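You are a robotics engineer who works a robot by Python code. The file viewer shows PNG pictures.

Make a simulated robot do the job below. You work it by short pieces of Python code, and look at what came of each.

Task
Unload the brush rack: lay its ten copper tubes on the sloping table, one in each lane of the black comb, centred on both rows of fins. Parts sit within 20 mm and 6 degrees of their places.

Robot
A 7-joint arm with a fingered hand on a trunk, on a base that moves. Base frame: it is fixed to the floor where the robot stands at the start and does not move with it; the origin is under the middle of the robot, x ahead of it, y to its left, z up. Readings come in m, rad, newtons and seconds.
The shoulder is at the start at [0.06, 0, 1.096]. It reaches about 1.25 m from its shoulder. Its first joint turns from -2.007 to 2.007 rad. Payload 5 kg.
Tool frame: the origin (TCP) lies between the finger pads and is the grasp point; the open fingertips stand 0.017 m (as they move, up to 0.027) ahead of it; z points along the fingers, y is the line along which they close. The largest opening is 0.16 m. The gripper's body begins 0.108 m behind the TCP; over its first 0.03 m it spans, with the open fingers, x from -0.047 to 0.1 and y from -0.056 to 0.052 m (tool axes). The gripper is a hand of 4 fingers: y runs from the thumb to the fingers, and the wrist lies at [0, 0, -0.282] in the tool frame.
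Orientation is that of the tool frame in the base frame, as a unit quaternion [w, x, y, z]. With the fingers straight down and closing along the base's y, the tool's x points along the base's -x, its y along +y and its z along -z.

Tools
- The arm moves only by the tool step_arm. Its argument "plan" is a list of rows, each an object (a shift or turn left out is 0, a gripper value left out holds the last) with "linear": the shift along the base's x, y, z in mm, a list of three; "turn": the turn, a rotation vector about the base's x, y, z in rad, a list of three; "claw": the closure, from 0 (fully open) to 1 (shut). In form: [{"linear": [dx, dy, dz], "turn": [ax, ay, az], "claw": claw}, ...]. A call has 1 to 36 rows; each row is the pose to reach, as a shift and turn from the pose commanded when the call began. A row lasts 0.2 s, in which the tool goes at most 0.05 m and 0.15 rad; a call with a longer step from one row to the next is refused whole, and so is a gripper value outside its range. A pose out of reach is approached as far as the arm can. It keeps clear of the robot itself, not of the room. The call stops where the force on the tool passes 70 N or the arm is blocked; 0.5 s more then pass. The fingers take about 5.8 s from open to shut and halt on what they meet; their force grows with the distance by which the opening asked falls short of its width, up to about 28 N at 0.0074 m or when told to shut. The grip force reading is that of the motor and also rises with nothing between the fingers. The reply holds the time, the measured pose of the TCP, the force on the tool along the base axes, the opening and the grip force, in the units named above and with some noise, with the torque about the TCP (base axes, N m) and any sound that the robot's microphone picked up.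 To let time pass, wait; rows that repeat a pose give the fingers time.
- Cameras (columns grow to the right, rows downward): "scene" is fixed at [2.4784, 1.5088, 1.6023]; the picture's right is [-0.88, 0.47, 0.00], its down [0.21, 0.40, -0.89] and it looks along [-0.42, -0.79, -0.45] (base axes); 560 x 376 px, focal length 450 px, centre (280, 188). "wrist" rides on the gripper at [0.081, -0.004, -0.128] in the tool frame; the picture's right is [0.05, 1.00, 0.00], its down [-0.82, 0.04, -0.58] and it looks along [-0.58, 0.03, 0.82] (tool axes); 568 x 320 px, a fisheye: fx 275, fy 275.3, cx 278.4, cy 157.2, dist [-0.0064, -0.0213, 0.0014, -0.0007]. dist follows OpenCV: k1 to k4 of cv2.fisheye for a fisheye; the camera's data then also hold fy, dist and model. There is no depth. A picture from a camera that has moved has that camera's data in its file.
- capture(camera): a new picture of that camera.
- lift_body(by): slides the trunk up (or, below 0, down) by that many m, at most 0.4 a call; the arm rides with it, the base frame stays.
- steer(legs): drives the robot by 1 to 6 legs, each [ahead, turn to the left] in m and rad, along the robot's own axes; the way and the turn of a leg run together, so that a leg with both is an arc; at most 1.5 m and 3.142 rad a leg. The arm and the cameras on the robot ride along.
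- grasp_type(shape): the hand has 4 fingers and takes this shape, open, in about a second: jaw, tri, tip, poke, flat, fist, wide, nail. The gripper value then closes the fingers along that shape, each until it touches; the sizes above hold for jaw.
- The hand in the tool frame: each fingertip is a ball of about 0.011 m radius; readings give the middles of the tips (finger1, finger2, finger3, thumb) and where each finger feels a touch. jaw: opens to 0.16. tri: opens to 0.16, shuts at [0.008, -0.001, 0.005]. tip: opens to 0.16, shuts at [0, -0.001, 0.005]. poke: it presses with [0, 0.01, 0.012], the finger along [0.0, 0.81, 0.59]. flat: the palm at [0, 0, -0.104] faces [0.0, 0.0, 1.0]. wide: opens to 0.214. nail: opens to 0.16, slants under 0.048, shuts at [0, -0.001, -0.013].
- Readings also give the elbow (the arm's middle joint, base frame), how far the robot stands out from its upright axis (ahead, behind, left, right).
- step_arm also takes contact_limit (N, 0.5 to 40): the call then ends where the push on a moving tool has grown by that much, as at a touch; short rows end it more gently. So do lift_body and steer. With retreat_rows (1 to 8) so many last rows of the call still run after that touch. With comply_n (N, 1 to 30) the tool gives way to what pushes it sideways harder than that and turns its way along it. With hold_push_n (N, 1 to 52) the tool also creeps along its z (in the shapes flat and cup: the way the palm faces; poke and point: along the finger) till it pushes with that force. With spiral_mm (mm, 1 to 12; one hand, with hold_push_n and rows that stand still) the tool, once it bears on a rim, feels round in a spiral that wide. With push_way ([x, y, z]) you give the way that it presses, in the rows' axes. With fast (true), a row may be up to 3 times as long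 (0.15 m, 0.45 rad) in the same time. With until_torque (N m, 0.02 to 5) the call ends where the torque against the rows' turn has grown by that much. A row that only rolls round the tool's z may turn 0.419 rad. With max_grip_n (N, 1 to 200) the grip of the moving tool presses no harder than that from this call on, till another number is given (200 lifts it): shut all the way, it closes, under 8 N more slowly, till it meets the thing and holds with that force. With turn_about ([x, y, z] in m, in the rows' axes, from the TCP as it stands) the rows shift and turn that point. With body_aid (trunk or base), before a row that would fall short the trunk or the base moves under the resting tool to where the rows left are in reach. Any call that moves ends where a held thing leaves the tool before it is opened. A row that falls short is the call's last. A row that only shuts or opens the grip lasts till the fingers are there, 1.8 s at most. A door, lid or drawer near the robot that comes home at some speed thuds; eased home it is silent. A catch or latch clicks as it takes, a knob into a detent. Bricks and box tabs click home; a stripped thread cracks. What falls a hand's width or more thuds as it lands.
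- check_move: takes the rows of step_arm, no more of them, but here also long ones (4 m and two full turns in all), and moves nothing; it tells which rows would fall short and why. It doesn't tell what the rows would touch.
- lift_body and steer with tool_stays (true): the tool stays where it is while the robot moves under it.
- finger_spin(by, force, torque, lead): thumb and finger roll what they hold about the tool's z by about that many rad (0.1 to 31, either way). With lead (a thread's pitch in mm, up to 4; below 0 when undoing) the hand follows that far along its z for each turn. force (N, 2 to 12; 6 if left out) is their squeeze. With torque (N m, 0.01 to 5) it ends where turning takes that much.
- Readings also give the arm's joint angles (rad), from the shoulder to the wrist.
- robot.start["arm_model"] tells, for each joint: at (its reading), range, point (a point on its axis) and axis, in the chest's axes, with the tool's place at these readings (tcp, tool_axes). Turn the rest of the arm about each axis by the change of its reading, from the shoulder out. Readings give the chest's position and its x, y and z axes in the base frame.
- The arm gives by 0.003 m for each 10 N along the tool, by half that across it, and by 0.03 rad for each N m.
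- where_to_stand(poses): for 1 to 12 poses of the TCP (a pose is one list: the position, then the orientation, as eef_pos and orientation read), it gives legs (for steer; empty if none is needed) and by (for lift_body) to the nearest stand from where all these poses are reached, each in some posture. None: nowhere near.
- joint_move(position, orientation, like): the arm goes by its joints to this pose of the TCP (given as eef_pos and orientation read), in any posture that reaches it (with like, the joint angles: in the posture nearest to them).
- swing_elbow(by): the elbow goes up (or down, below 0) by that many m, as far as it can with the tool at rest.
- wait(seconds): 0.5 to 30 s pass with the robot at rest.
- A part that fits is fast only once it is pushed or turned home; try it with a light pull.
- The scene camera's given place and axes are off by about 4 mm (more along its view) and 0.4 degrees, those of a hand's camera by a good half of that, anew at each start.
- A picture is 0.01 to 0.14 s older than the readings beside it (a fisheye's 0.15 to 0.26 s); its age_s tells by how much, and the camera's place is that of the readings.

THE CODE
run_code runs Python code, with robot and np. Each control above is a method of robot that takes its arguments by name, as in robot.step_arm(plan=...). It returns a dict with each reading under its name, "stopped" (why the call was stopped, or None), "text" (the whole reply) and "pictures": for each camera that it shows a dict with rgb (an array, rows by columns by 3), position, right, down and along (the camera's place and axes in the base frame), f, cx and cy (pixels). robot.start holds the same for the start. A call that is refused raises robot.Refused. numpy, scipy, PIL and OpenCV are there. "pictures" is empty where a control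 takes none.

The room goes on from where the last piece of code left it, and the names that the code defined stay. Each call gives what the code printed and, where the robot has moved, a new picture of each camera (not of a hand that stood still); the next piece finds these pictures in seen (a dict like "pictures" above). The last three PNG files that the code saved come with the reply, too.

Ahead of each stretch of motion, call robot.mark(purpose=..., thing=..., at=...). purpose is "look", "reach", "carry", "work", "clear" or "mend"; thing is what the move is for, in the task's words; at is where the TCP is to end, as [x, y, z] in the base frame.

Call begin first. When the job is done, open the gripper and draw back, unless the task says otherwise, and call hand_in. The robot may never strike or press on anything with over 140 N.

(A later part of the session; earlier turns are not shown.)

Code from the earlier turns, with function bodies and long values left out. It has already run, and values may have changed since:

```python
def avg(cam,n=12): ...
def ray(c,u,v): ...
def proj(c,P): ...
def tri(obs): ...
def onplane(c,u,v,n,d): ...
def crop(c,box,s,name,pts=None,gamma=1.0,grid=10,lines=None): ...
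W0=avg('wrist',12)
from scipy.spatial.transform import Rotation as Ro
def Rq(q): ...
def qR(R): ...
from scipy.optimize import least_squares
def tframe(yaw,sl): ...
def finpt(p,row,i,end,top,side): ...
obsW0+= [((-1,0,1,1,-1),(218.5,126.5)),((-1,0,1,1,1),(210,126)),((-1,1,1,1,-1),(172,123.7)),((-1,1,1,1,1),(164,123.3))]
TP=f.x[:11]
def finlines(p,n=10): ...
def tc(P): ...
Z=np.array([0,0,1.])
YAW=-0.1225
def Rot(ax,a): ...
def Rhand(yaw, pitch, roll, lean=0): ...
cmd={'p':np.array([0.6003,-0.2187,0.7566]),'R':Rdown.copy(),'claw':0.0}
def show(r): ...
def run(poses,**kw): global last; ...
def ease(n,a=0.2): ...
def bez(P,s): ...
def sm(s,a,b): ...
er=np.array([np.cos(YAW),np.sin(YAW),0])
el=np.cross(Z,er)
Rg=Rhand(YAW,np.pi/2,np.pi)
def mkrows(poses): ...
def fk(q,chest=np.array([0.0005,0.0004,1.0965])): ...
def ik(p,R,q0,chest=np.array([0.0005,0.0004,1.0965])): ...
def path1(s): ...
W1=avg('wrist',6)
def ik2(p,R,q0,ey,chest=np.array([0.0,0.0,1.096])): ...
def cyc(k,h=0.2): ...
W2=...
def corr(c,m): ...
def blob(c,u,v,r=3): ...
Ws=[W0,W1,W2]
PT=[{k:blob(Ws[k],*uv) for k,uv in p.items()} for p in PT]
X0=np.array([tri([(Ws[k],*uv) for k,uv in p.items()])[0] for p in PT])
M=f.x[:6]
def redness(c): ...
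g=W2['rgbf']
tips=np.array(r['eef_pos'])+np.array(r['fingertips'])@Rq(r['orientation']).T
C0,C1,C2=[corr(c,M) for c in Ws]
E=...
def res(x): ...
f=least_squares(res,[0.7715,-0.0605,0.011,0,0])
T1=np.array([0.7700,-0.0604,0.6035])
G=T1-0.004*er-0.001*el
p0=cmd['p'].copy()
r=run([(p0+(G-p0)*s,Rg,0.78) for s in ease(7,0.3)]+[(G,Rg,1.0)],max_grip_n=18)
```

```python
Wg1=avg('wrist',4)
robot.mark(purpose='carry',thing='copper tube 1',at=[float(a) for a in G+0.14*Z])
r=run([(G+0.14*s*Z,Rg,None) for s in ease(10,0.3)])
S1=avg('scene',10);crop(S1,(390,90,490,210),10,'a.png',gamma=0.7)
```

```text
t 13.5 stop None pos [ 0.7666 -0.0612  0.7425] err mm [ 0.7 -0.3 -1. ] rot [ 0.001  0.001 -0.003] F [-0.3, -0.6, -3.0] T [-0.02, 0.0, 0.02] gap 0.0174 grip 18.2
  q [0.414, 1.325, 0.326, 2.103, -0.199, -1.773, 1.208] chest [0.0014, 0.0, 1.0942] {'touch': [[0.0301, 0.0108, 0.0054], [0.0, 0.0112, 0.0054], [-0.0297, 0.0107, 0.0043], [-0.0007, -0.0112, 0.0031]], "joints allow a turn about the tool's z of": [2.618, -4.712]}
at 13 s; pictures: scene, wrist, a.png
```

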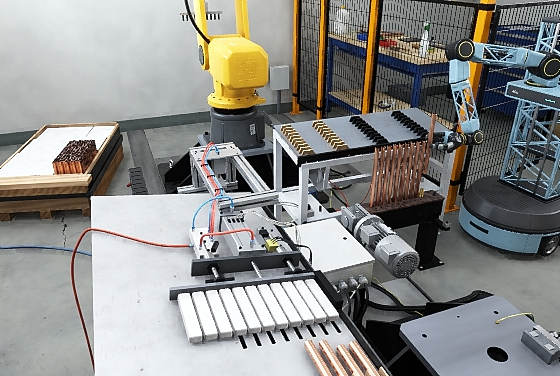

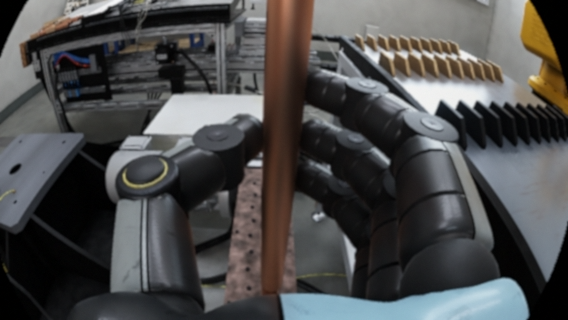

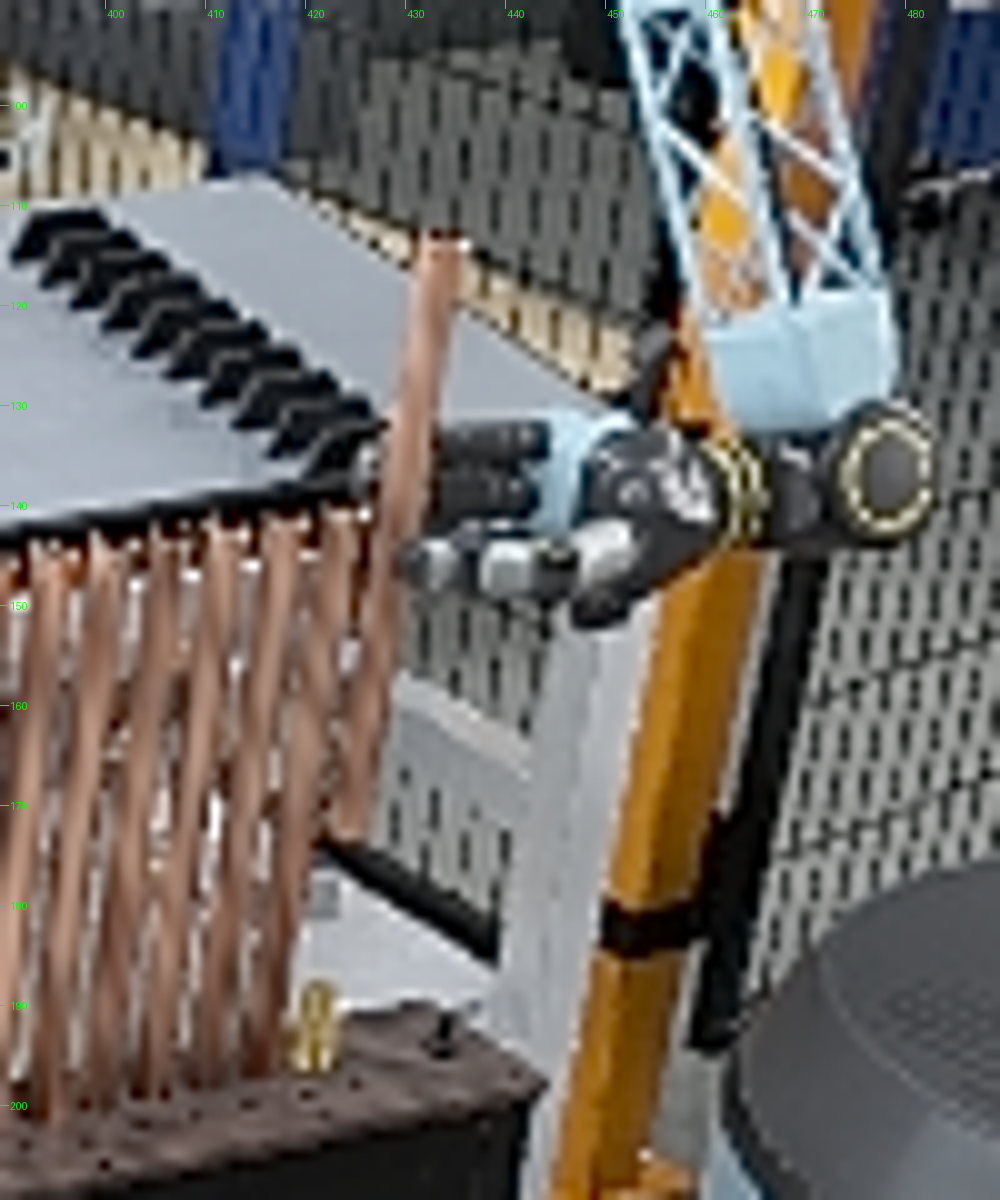

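```python
W3=avg('wrist',10);C3=corr(W3,M)
crop(C3,(330,20,568,170),7,'a.png',gamma=0.6)
crop(C3,(410,80,568,200),10,'b.png',gamma=0.55,lines=finlines(TP))
```

```text
at 13 s; pictures: a.png, b.png
```

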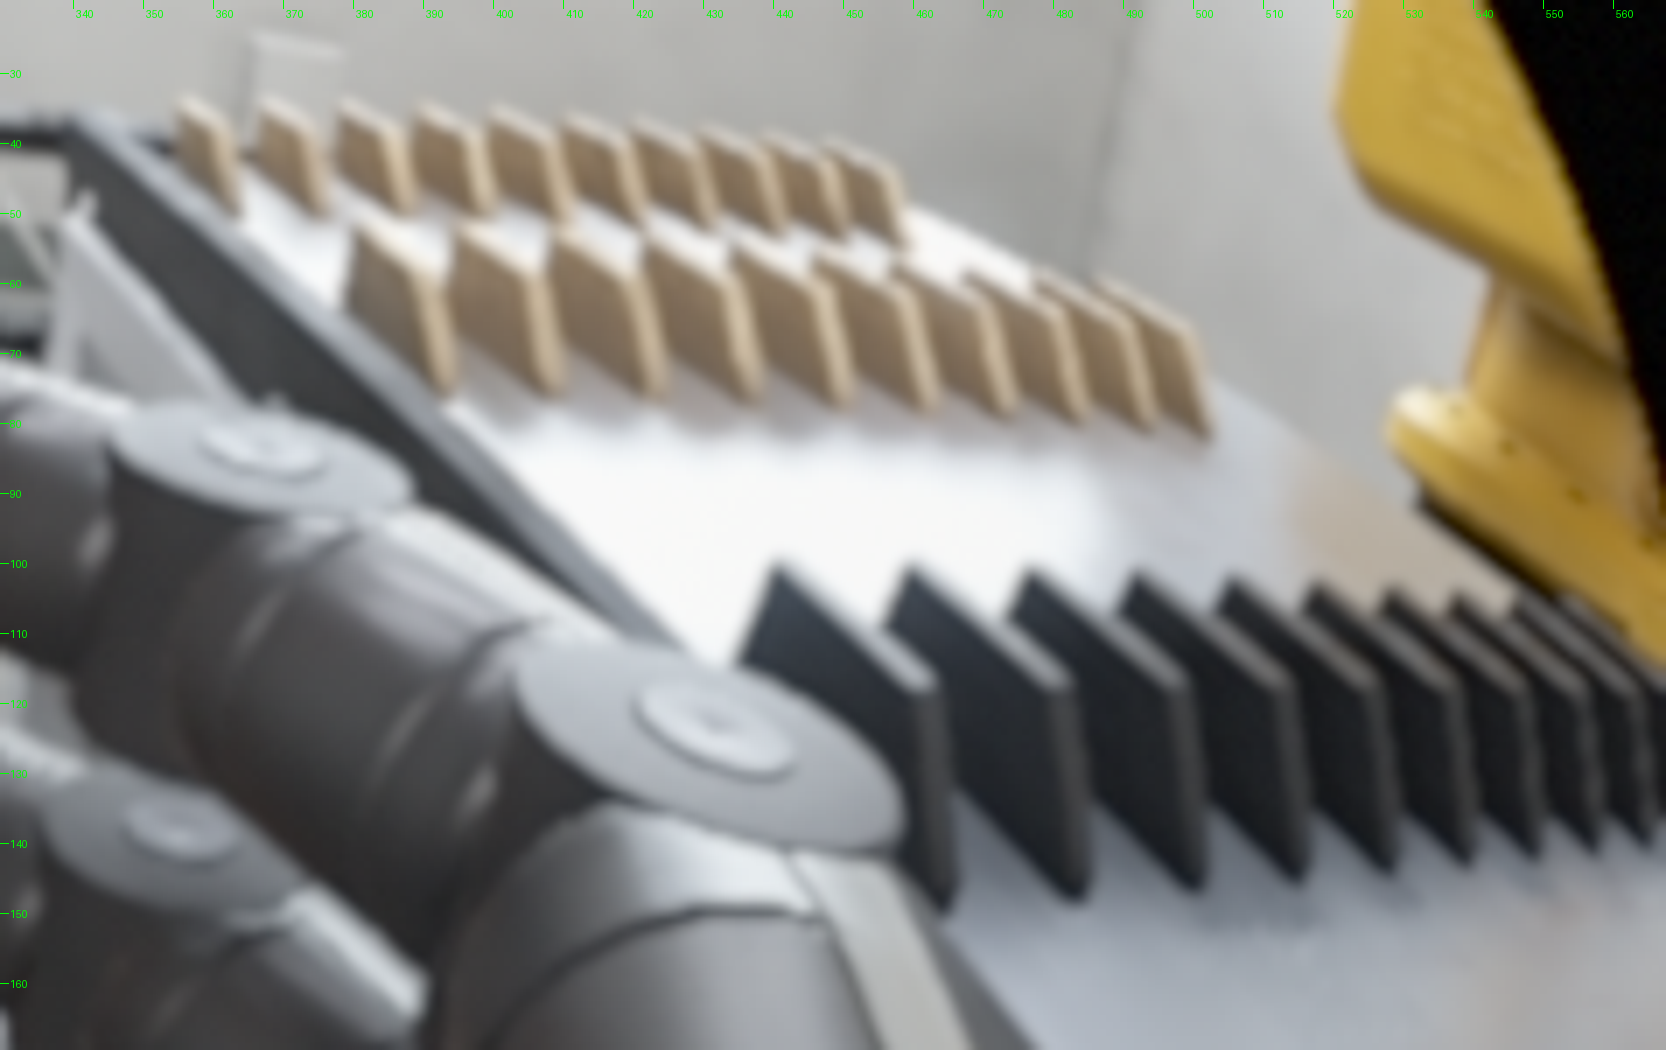

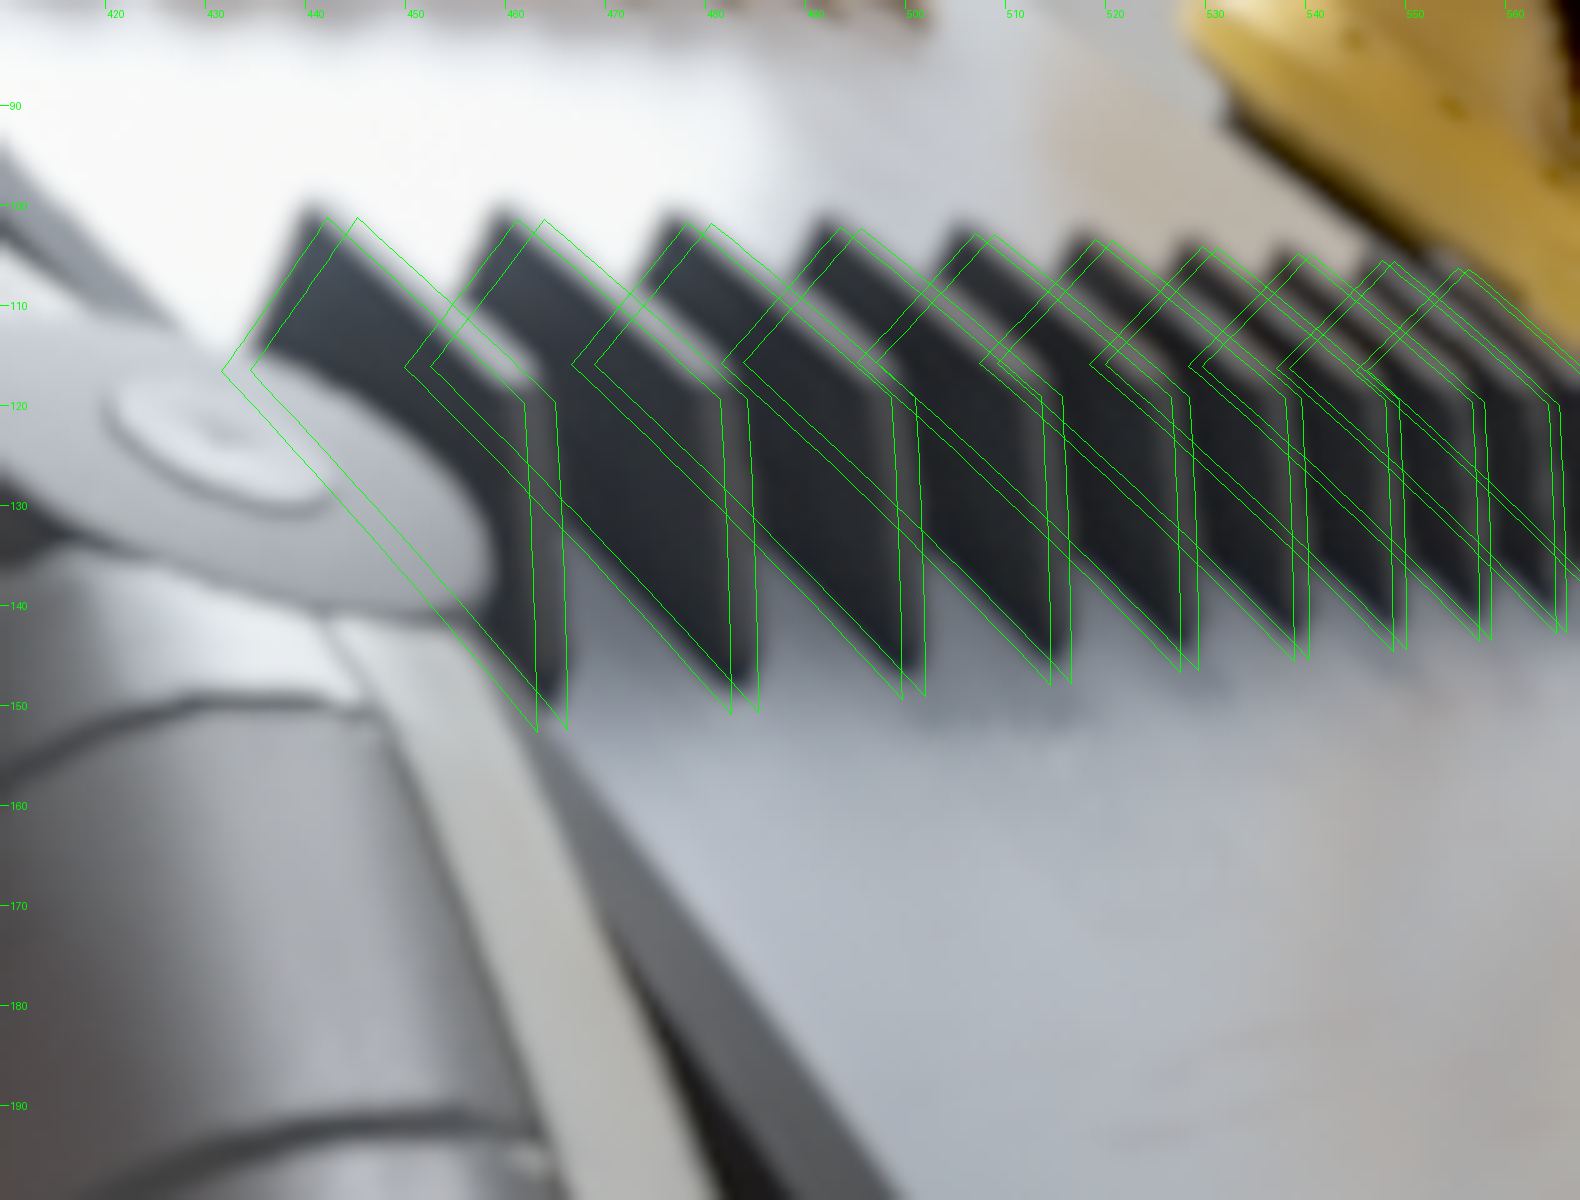

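```python
obsW0b=[o for o in obsW0 if not(o[0][2]==1 and o[0][3]==0)]
obsW3=[]
for i,uv in enumerate([(440,99.2),(459,99.7),(476,100.2),(491.5,101),(505.3,101.8),(517.5,102.6),(528.3,103.3),(538,104)]): obsW3.append(((1,i,1,1,-1),uv))
for i,uv in enumerate([(462,118.3),(481.5,118),(498.7,117.8),(513.7,117.8),(526.5,118),(538,118.2),(547.5,118.5),(556,119)]): obsW3.append(((1,i,-1,1,0),uv))
for i,uv in enumerate([(464.3,150.7),(483.7,149),(500.7,147.3),(515.3,146),(528.3,144.8),(539.3,143.6),(549.3,142.7),(557.8,141.8)]): obsW3.append(((1,i,-1,0,0),uv))
OBS=[(W0,obsW0b),(W3,obsW3)]
def fitall():
    def res(x):
        m=x[:6];p=x[6:17];X=x[17:].reshape(-1,3);C=[corr(c,m) for c in Ws];r=[]
        for pp,P in zip(PT,X):
            for k,uv in pp.items(): r+=list((proj(C[k],P)[0]-uv)/0.7)
        r+=list(m[:3]/0.002)+list(m[3:6]/0.004)+list((X[:,2]-X[:,2].mean())/0.0005)
        for c,ob in OBS:
            cc=corr(c,m);r+=list(((proj(cc,[finpt(p,*k) for k,uv in ob])-np.array([uv for k,uv in ob]))/1.0).ravel())
        return np.array(r)
    f=least_squares(res,np.r_[M,TP,X0.ravel()],loss='soft_l1');print(f.x[:6],f.x[6:17],np.degrees(f.x[9:11]),np.std(f.fun),f.x[17:20]);return f.x[:6],f.x[6:17]
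M,TP=fitall()
ex,es,en=tframe(TP[3],TP[4]);O=TP[:3]
C0=corr(W0,M);C3=corr(W3,M)
def line2(obs):
    A=[];b=[]
    for c,u,v in obs:
        d=ray(c,u,v);p=tc(c['position'])[1:];d=np.array([d@es,d@en]);n=np.array([d[1],-d[0]])/np.linalg.norm(d);A.append(n);b.append(n@p)
    return np.linalg.lstsq(np.array(A),np.array(b),rcond=None)[0]
print('rail top inner',line2([(C0,*uv) for uv in [(267,5),(259,50),(251,100),(245,150),(237,210)]]+[(C3,*uv) for uv in [(410,93),(425,108.5),(480,173),(498,197)]]))
print('rail top outer',line2([(C0,*uv) for uv in [(283,30),(269,105),(263,150),(253,215)]]+[(C3,*uv) for uv in [(410,98),(470,170),(488,196)]]))
```

```text
[-0.0001  0.0021 -0.0021 -0.0004 -0.001  -0.0028] [ 0.7357 -0.2829  0.6832 -0.1201  0.1367  0.0341  0.2944  0.0318  0.0955  0.0522  0.0061] [-6.8804  7.8312] 0.6452307071915023 [ 0.7659 -0.0302  0.4395]
rail top inner [-0.0258  0.019 ]
rail top outer [-0.0399  0.0228]
at 13 s; pictures: none, as the robot has not moved
```

```python
YAW_T=-0.121
def tube_pts(p,R,off=0.0,n=23): return p+np.outer(np.linspace(-0.166,0.166,n)-off,R[:,0])+0.003*R[:,2]
def hand_pts(p,R):
    q=np.array([[x,y,z] for x in(-0.03,0.03) for y,z in((0.025,0.006),(0.045,-0.012),(0.06,-0.04),(0.05,-0.11))]+[[0,-0.025,0.004],[0,-0.05,-0.02],[0,-0.07,-0.05]]+[[x,y,z] for x in(-0.04,0.04) for y in(-0.045,0,0.045) for z in(-0.11,-0.16)]+[[0.09,0,-0.12]]+[[-0.035,y,z] for y in(-0.04,0,0.04) for z in(-0.21,-0.28)])
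    return p+q@R.T
def clear(P,k):
    # least distance of points (radius 11 mm) to standing tubes k.., brushes, and the comb's top
    d1=d2=d3=9
    for j in range(10):
        c=T1+0.035*j*er;top=0.77 if j>=k else 0.55
        dr=np.clip(np.linalg.norm(P[:,:2]-c[:2],axis=1)-0.011,0,None);d=np.hypot(dr,np.clip(P[:,2]-top,0,None)).min()-0.011
        if j>=k:d1=min(d1,d)
        else:d2=min(d2,d)
    Q=(P-O)@np.array([ex,es,en]).T
    d3=np.hypot(np.clip(-0.04-Q[:,1],0,None),np.clip(Q[:,2]-0.033,0,None)).min()-0.011
    return d1,d2,d3
def lane(k): return -0.0155 if k==0 else TP[5]*(k-0.5)
LEAN=0.17
Rp=Rhand(YAW_T,0,np.pi,LEAN)
def place_pose(k,h,off=0.0): return O+ex*(off-0.003)+es*lane(k)+en*h-0.003*Rp[:,2]
H=place_pose(0,0.085);p0=cmd['p'].copy()
P=[(bez([p0,p0+0.09*Z-0.02*er,H+0.09*Z,H],s),Rhand(YAW+(YAW_T-YAW)*s,np.pi/2*(1-np.interp(s,[0,0.03,0.9,1],[0,0,1,1])),np.pi,LEAN*s),None) for s in ease(16,0.2)]
for p,R,c in P: print(p,np.round(clear(tube_pts(p,R),1),3),np.round(clear(hand_pts(p,R),1),3))
rows,ml,ma=mkrows(P);print(ml,ma)
ok=min(min(clear(np.r_[tube_pts(p,R),hand_pts(p,R)],1)) for p,R,c in P)
if ok>0.01:
    robot.mark(purpose='carry',thing='copper tube 1',at=[float(a) for a in place_pose(0,0.023)])
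    r=run(P);W4=avg('wrist',10);C4=corr(W4,M)
    crop(C4,(0,0,568,320),3,'a.png',lines=finlines(TP),grid=20)
```

```text
[ 0.765  -0.0609  0.7476] [0.015 0.021 0.169] [0.021 0.157 0.109]
[ 0.7628 -0.0622  0.7574] [0.016 0.03  0.168] [0.022 0.167 0.109]
[ 0.7594 -0.0674  0.7719] [0.02  0.05  0.163] [0.022 0.181 0.108]
[ 0.7556 -0.0788  0.7877] [0.03  0.081 0.152] [0.026 0.198 0.106]
[ 0.752  -0.0947  0.801 ] [0.044 0.113 0.138] [0.036 0.215 0.104]
[ 0.7488 -0.1139  0.8114] [0.061 0.146 0.12 ] [0.049 0.231 0.103]
[ 0.7459 -0.1353  0.819 ] [0.081 0.18  0.1  ] [0.065 0.247 0.097]
[ 0.7434 -0.1579  0.8234] [0.101 0.212 0.08 ] [0.082 0.262 0.093]
[ 0.7413 -0.1805  0.8246] [0.12  0.243 0.06 ] [0.1   0.276 0.086]
[ 0.7395 -0.202   0.8224] [0.137 0.267 0.048] [0.115 0.282 0.081]
[ 0.7381 -0.2214  0.8168] [0.152 0.284 0.048] [0.126 0.284 0.076]
[ 0.737  -0.2375  0.8075] [0.163 0.292 0.057] [0.135 0.284 0.068]
[ 0.7363 -0.2492  0.7946] [0.171 0.29  0.064] [0.139 0.279 0.057]
[ 0.736  -0.2547  0.7815] [0.175 0.283 0.054] [0.14  0.271 0.044]
[ 0.7359 -0.2562  0.7722] [0.176 0.277 0.045] [0.137 0.264 0.035]
[ 0.7359 -0.2563  0.7682] [0.176 0.274 0.041] [0.136 0.261 0.031]
0.02313631512467615 0.14002687750913345
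t 17.2 stop None pos [ 0.7357 -0.2548  0.7668] err mm [-0.2  1.5 -1.4] rot [-0.004 -0.001 -0.004] F [-0.3, 0.4, -1.5] T [-0.02, 0.0, -0.01] gap 0.017 grip 17.5
  q [0.552, 0.895, 0.187, 1.585, 0.023, 0.721, 1.248] chest [0.0002, -0.0001, 1.0964] {'touch': [[0.0298, 0.0111, 0.0051], [0.0005, 0.0109, 0.0053], [-0.03, 0.0115, 0.0047], [-0.0002, -0.0113, 0.0029]], "joints allow a turn about the tool's z of": [2.443, -5.061]}
at 17 s; pictures: scene, wrist, a.png
```

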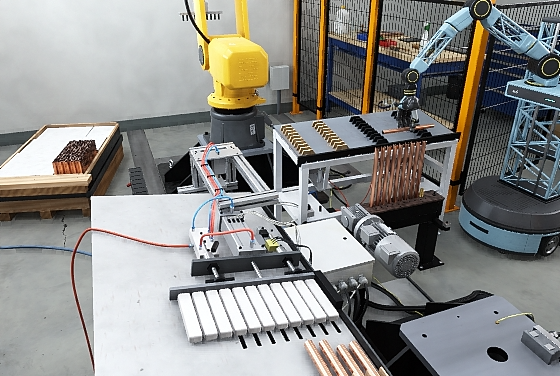

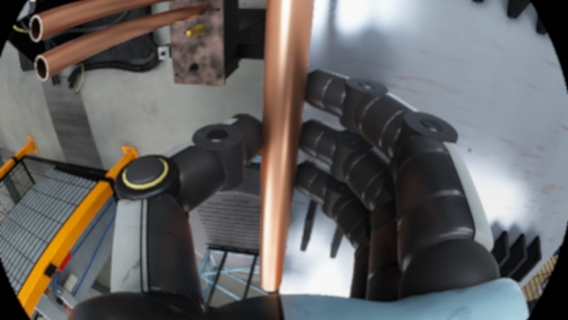

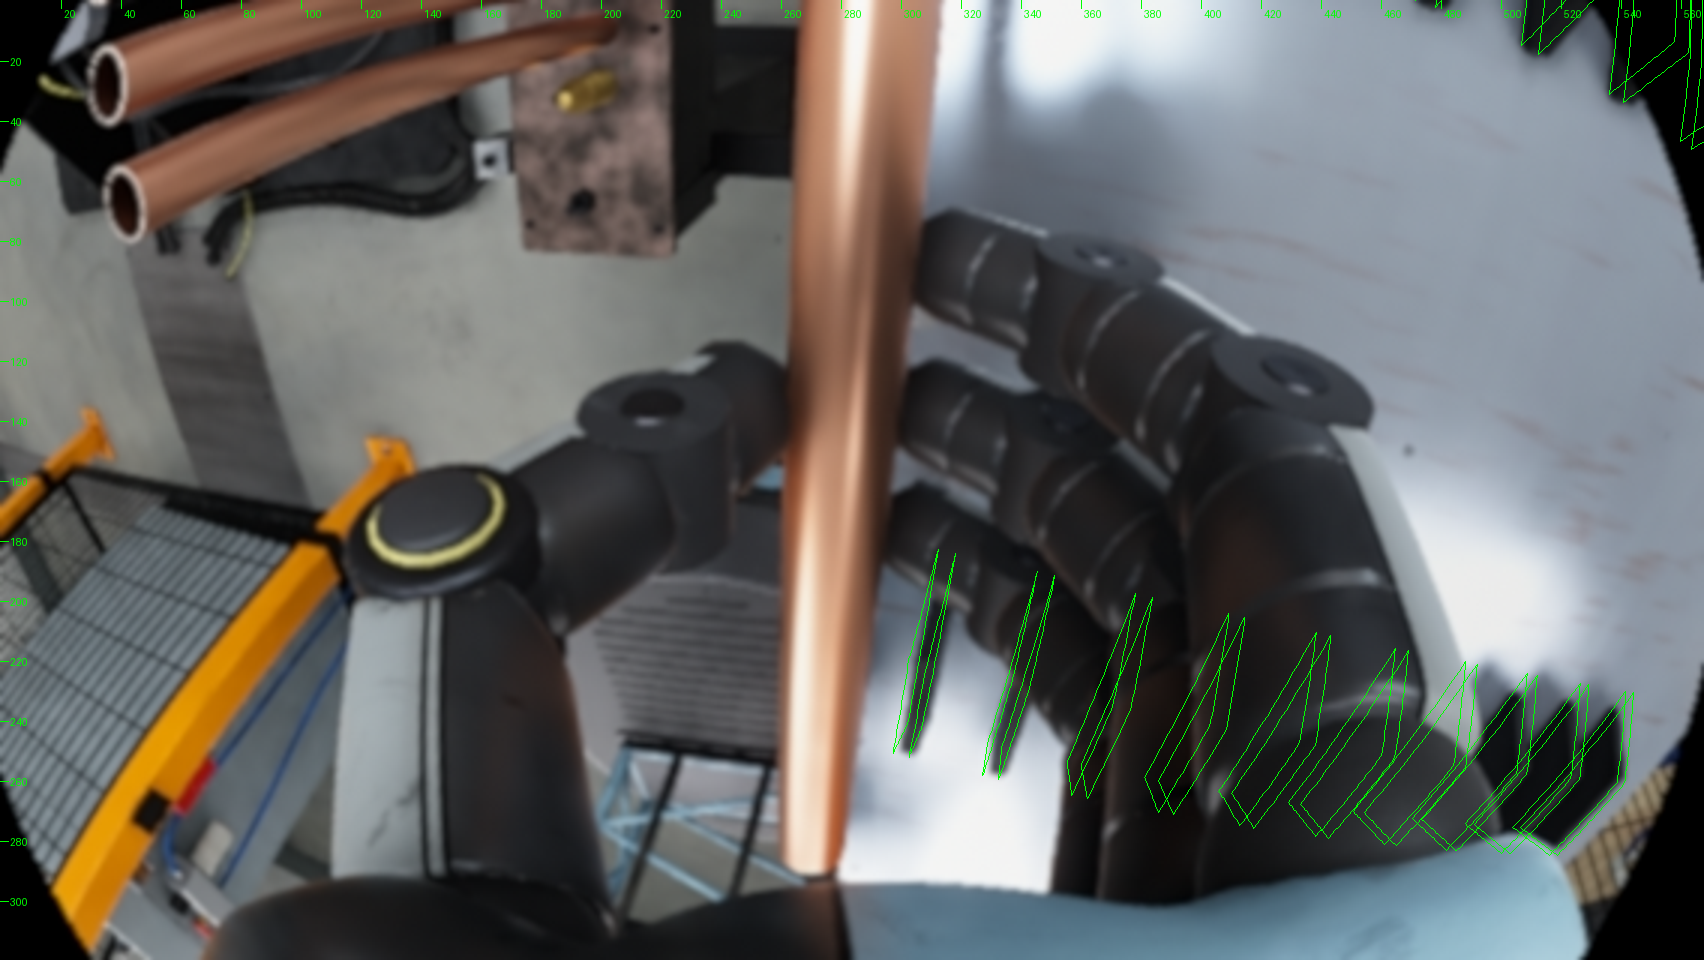

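```python
crop(C4,(250,170,380,300),10,'a.png',gamma=0.7)
crop(C4,(460,200,568,300),12,'b.png',gamma=0.6)
crop(C4,(450,0,568,70),12,'c.png',gamma=0.6)
```

```text
at 17 s; pictures: a.png, b.png, c.png
```

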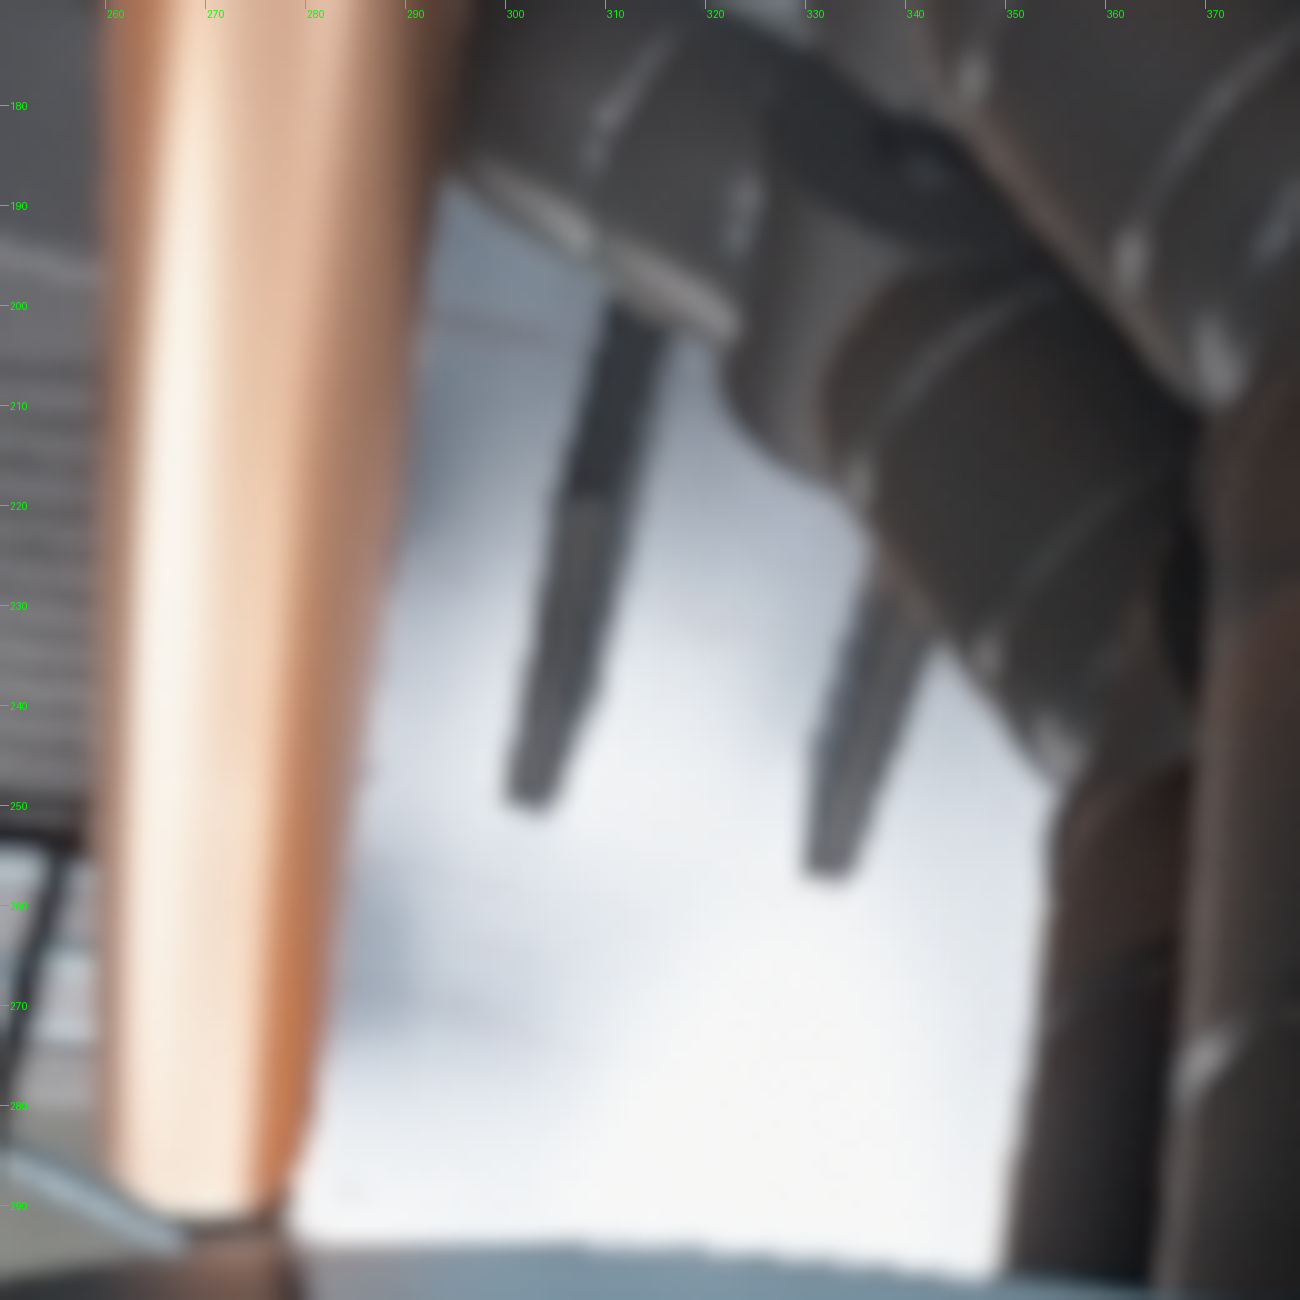

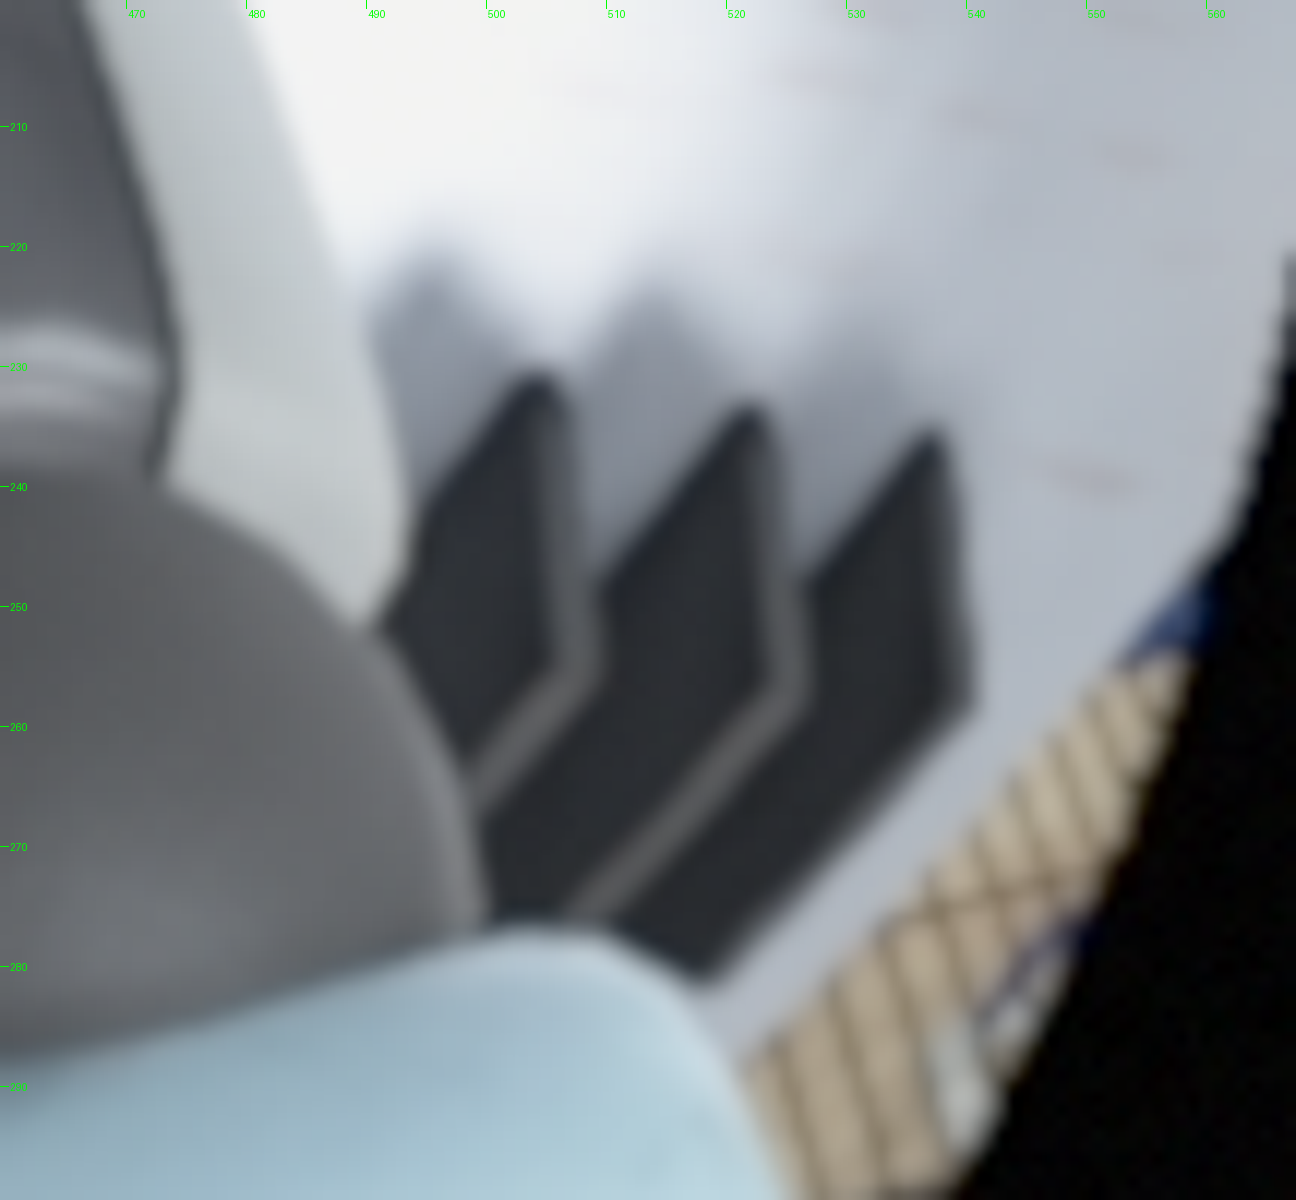

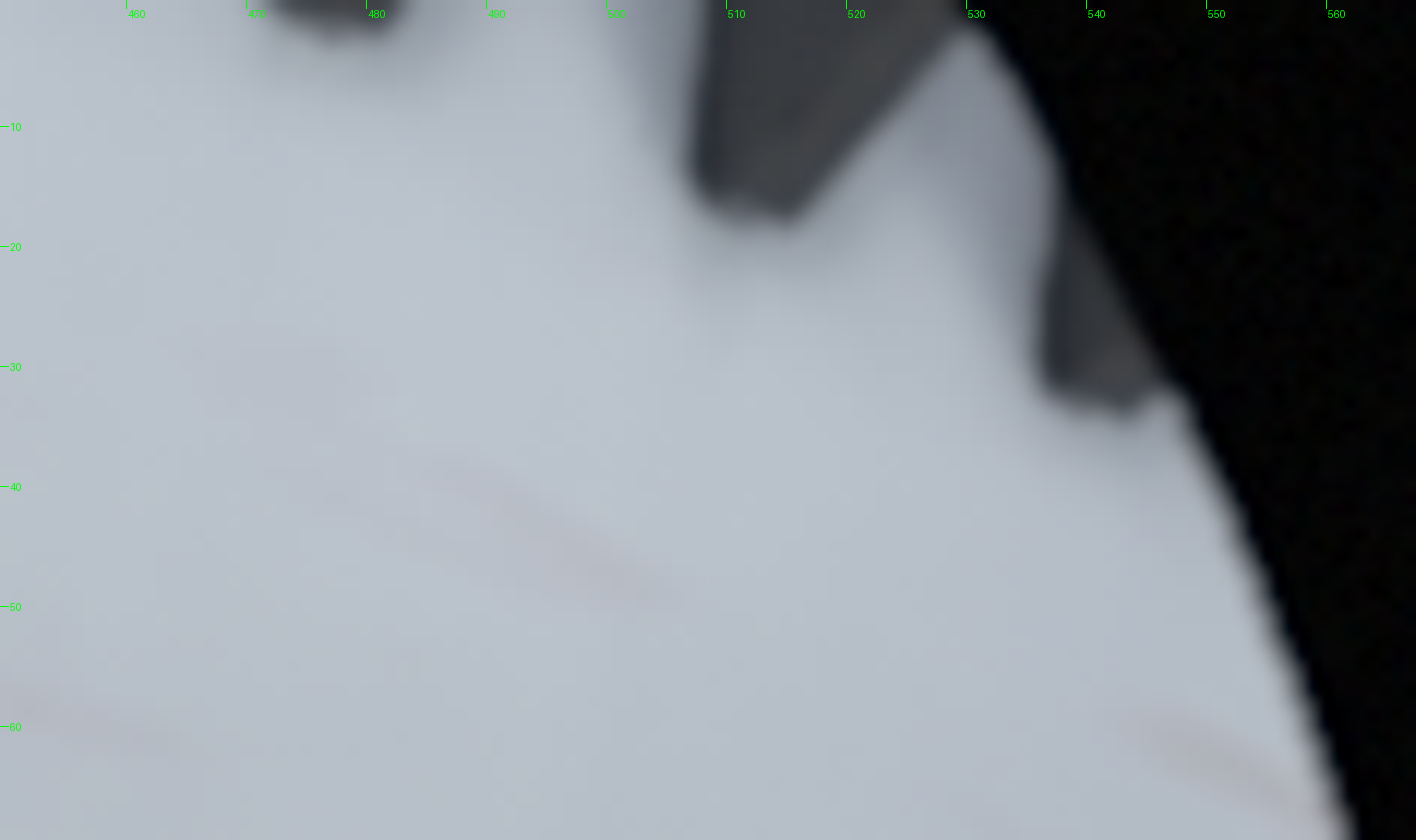

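```python
def finpt(p,row,i,end,top,side):
    ex,es,en=tframe(p[3],p[4])
    L=p[9] if top else (p[8] if end<0 else p[11])
    return p[:3]+ex*(row*p[6]/2+end*L/2)+es*(i*p[5]+side*p[10]/2)+en*(p[7] if top else 0)
if len(TP)==11: TP=np.r_[TP,0.07]
obsW4=[((-1,0,1,1,0),(307.3,219.5)),((-1,0,-1,1,0),(302.2,250.7)),((-1,1,-1,1,0),(332.2,257.5)),((-1,7,1,0,0),(504.8,230)),((-1,8,1,0,0),(522,232.5)),((-1,9,1,0,0),(537.3,234.7)),((-1,7,1,1,0),(507.5,255.3)),((-1,8,1,1,0),(524.8,257)),((-1,9,1,1,0),(539.5,258.3)),((-1,9,-1,1,0),(518.5,282.5))]
for uv in [(511.5,17),(540,33)]:
    i=int(np.argmin([np.linalg.norm(proj(C4,finpt(TP,1,i,-1,0,0))[0]-uv) for i in range(10)]));obsW4.append(((1,i,-1,0,0),uv))
OBS=[(W0,obsW0),(W3,obsW3),(W4,obsW4)]
def fitall():
    def res(x):
        m=x[:6];p=x[6:18];X=x[18:].reshape(-1,3);C=[corr(c,m) for c in Ws];r=[]
        for pp,P in zip(PT,X):
            for k,uv in pp.items(): r+=list((proj(C[k],P)[0]-uv)/0.7)
        r+=list(m[:3]/0.002)+list(m[3:6]/0.004)+list((X[:,2]-X[:,2].mean())/0.0005)
        for c,ob in OBS:
            cc=corr(c,m);r+=list(((proj(cc,[finpt(p,*k) for k,uv in ob])-np.array([uv for k,uv in ob]))/1.0).ravel())
        return np.array(r)
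    f=least_squares(res,np.r_[M,TP,X0.ravel()],loss='soft_l1');print(f.x[:6],f.x[6:18],np.degrees(f.x[9:11]),np.std(f.fun),f.x[18:21]);print(f.fun[-24:].round(1));return f.x[:6],f.x[6:18]
M,TP=fitall()
ex,es,en=tframe(TP[3],TP[4]);O=TP[:3]
C0,C3,C4=[corr(c,M) for c in (W0,W3,W4)]
print('top edge',[tc(onplane(C4,*uv,en,en@O)) for uv in[(550,256.5),(535,273),(523,286)]])
print('rail foot',[tc(onplane(C0,*uv,en,en@O))[1].round(4) for uv in [(266,5),(258.5,50),(250.5,100),(244.5,150),(237,210)]])
print('rail top inner',line2([(C0,*uv) for uv in [(267,5),(259,50),(251,100),(245,150),(237,210)]]+[(C3,*uv) for uv in [(410,93),(425,108.5),(480,173),(498,197)]]))
print('rail top outer',line2([(C0,*uv) for uv in [(283,30),(269,105),(263,150),(253,215)]]+[(C3,*uv) for uv in [(410,98),(470,170),(488,196)]]))
print('tube2,3 tops',onplane(C4,41.7,67.3,Z,0.770),onplane(C4,35.7,28,Z,0.770))
def toolcam(c,r):
    R=Rq(r['orientation']);d=dict(c);d['position']=R.T@(c['position']-np.array(r['eef_pos']))
    for k in('right','down','along'):d[k]=R.T@c[k]
    return d
CT=toolcam(C4,r);print(CT['position'])
for v,a,b in [(10,265.3,313.3),(50,263.5,309.5),(110,262,303),(200,259.7,292.5),(240,259,287.3),(275,259,282)]:
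    A,B=onplane(CT,a,v,Z,0.0025),onplane(CT,b,v,Z,0.0025);print((A+B)/2,B[1]-A[1])
print('end',onplane(CT,270,291,Z,-0.0085))
for uv,x in [((366,86),0.042),((432,125),0.042),((218,137),0.012),((143,172),0.016)]: print(onplane(CT,*uv,[1,0,0],x))
crop(C0,(200,60,290,140),14,'a.png',gamma=0.6)
```

```text
[-0.0012  0.0012 -0.0034 -0.0016 -0.0001  0.0034] [ 0.7362 -0.2848  0.6814 -0.1249  0.1322  0.0344  0.2969  0.0323  0.0964  0.0527  0.0063  0.0675] [-7.157   7.5716] 0.6375317426473991 [ 0.7679 -0.0288  0.4375]
[ 0.7  0.3 -0.1  0.  -0.2  0.3  0.1  0.8  0.2  1.1 -0.   1.1  0.2  0.1  0.5  0.   0.8 -0.2 -0.5 -0.3 -0.9 -0.3 -1.2 -0.4]
top edge [array([-0.1525,  0.386 ,  0.    ]), array([-0.1936,  0.3848,  0.    ]), array([-0.2303,  0.3868,  0.    ])]
rail foot [np.float64(-0.0279), np.float64(-0.0278), np.float64(-0.0274), np.float64(-0.0279), np.float64(-0.0272)]
rail top inner [-0.0261  0.0192]
rail top outer [-0.0403  0.0229]
tube2,3 tops [ 0.8061 -0.0709  0.77  ] [ 0.8397 -0.0747  0.77  ]
[ 0.0823 -0.0052 -0.1307]
[0.072  0.0007 0.0025] 0.022343402431589252
[0.0518 0.0005 0.0025] 0.022357019153480907
[0.0189 0.0004 0.0025] 0.021922811904202227
[-0.0475 -0.0002  0.0025] 0.022107182780520696
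[-0.0921 -0.0006  0.0025] 0.022253800772417398
[-0.148  -0.0012  0.0025] 0.021601729857315198
end [-0.1606 -0.0012 -0.0085]
[ 0.042   0.0374 -0.0147]
[ 0.042   0.0548 -0.0492]
[ 0.012  -0.0314 -0.0163]
[ 0.016  -0.0567 -0.0511]
at 17 s; pictures: a.png
```

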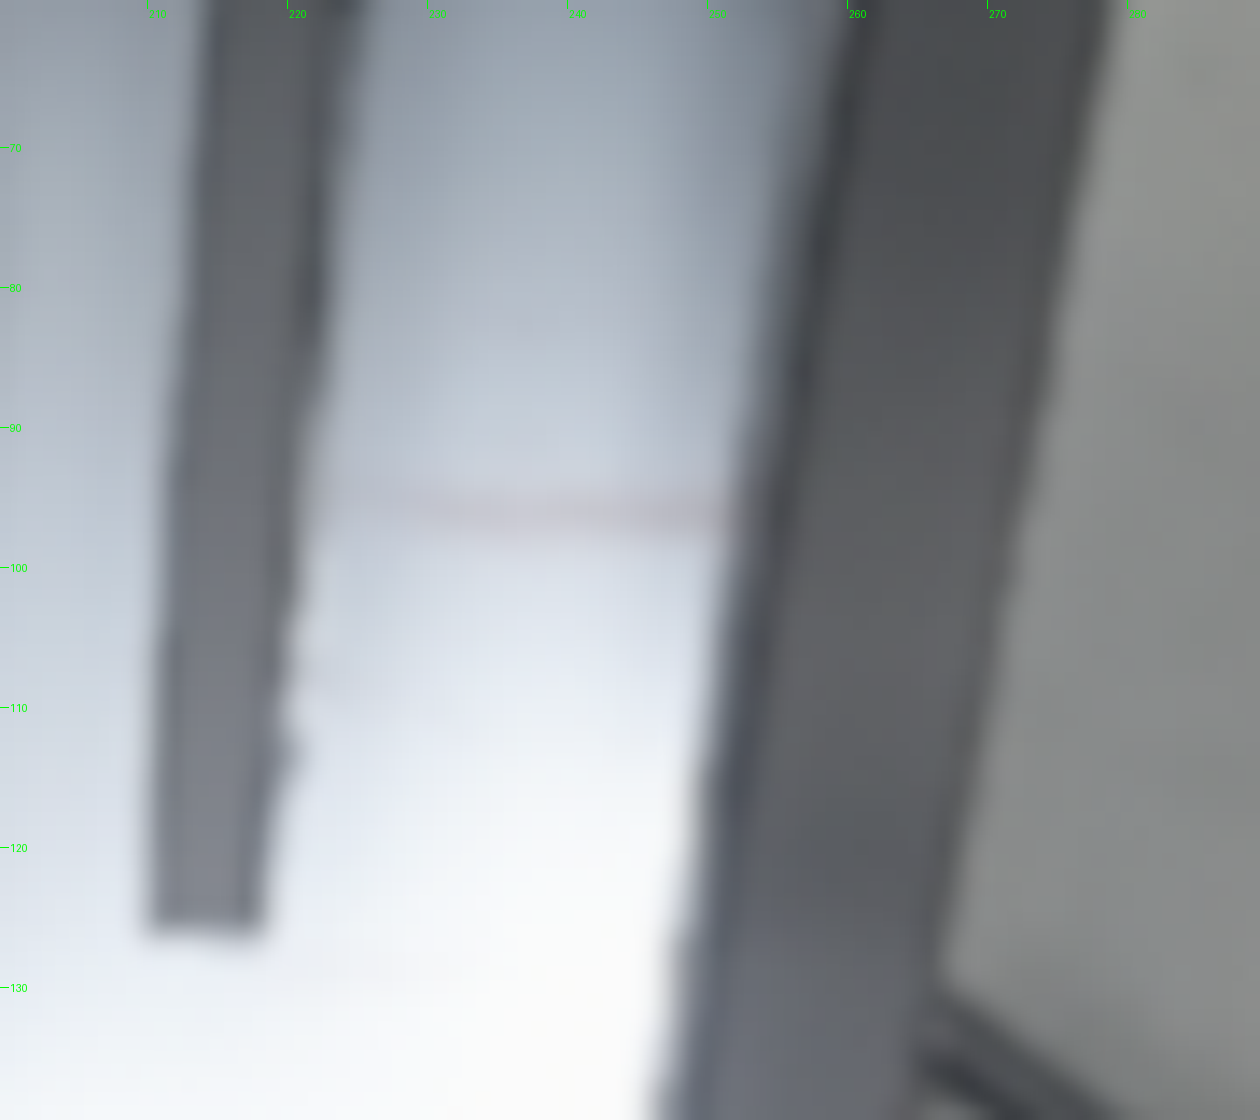

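```python
rs=[robot.capture(camera='wrist') for i in range(6)]
print([x.get('eef_pos') for x in rs]); print(np.array([x['pictures']['wrist']['position'] for x in rs]))
YAW_T=-0.117
Rp=Rhand(YAW_T,0,np.pi,LEAN)
def lane(k): return -0.016 if k==0 else TP[5]*(k-0.5)
def place_pose(k,h,off=0.0): return O+ex*(off-0.005)+es*lane(k)+en*h-0.0025*Rp[:,2]
p0=cmd['p'].copy();A=place_pose(0,0.05);B=place_pose(0,0.027)
robot.mark(purpose='carry',thing='copper tube 1',at=[float(a) for a in B])
r=run([(p0+(A-p0)*s,Rp,None) for s in (0.33,0.66,1)]+[(A+(B-A)*s,Rp,None) for s in np.linspace(0,1,8)[1:]],contact_limit=3)
print(tc(np.array(r['eef_pos'])+0.0025*Rp[:,2]))
```

```text
[None, None, None, None, None, None]
[[ 0.8141 -0.2819  0.8931]
 [ 0.8141 -0.2819  0.8931]
 [ 0.8141 -0.2819  0.8931]
 [ 0.8141 -0.2819  0.8931]
 [ 0.8141 -0.2819  0.8931]
 [ 0.8141 -0.2819  0.8931]]
time_s: 20.8
eef_pos: [0.7332, -0.2643, 0.7112]
orientation: [-0.085, 0.995, -0.058, 0.005]
force: [-0.6, 0.4, -1.0]
ft_torque: [0.01, 0.0, -0.02]
finger_gap: 0.017
grip_force: 17.7
shape: jaw
fingertips: [[0.0301, 0.0186, 0.0061], [0.0003, 0.0194, 0.0064], [-0.0306, 0.0193, 0.0065], [0.0, -0.02, 0.0041]]
touch: [[0.031, 0.0111, 0.0049], [-0.0002, 0.0111, 0.0057], [-0.0301, 0.0113, 0.0057], [-0.0004, -0.0111, 0.0038]]
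joint angles: [0.555, 0.981, 0.176, 1.557, 0.023, 0.667, 1.215]
elbow: [0.4361, -0.2229, 1.3408]
joints allow a turn about the tool's z of: [2.443, -4.887]
trunk travel left (down, up): [-0.451, 0.539]
robot x, y, heading: [0.0003, -0.0012, 0.001]
stands out: [0.838, 0.31, 0.35, 0.374]
chest position: [0.0001, 0.0001, 1.0964]
chest axes: [[1.0, 0.0, -0.0001], [0.0, 1.0, 0.0001], [0.0001, -0.0001, 1.0]]
stopped in row 10: the force on the tool changed by as much as was asked; the commanded pose now lies on the row's line, as far along as the tool got
t 20.8 stop stopped in row 10: the force on the tool changed by as much as was asked; the commanded pose now lies on the row's line, as far along as the tool got pos [ 0.7332 -0.2643  0.7112] err mm [0. 0. 0.] rot [0. 0. 0.] F [-0.6, 0.4, -1.0] T [0.01, 0.0, -0.02] gap 0.017 grip 17.7
  q [0.555, 0.981, 0.176, 1.557, 0.023, 0.667, 1.215] chest [0.0001, 0.0001, 1.0964] {'touch': [[0.031, 0.0111, 0.0049], [-0.0002, 0.0111, 0.0057], [-0.0301, 0.0113, 0.0057], [-0.0004, -0.0111, 0.0038]], "joints allow a turn about the tool's z of": [2.443, -4.887], 'stopped in row 10': "the force on the tool changed by as much as was asked; the commanded pose now lies on the row's line, as far along as the tool got"}
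[-0.0055 -0.0166  0.0298]
at 21 s; pictures: scene, wrist
```

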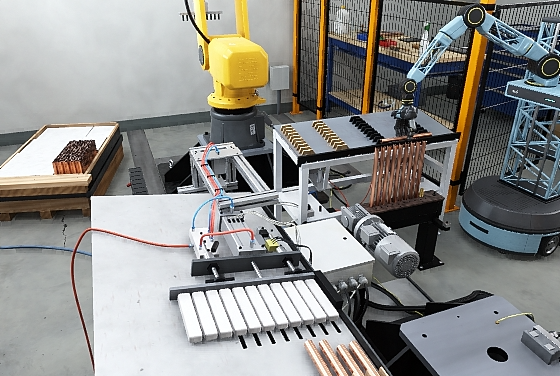

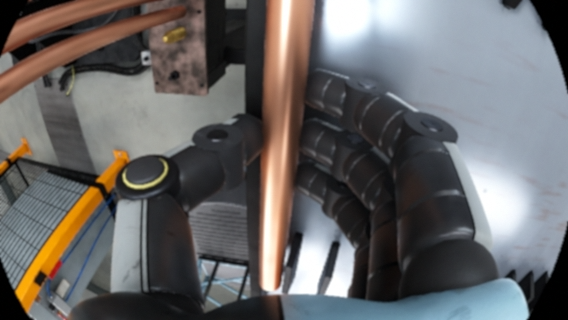

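```python
W5=avg('wrist',8);C5=corr(W5,M)
rail=[(O+ex*-0.3+es*s+en*h,O+ex*0.2+es*s+en*h) for s,h in((-0.028,0),(-0.028,0.022),(-0.040,0.022))]
crop(C5,(220,100,380,300),7,'a.png',gamma=0.6,lines=finlines(TP,2)+rail)
```

```text
at 21 s; pictures: a.png
```

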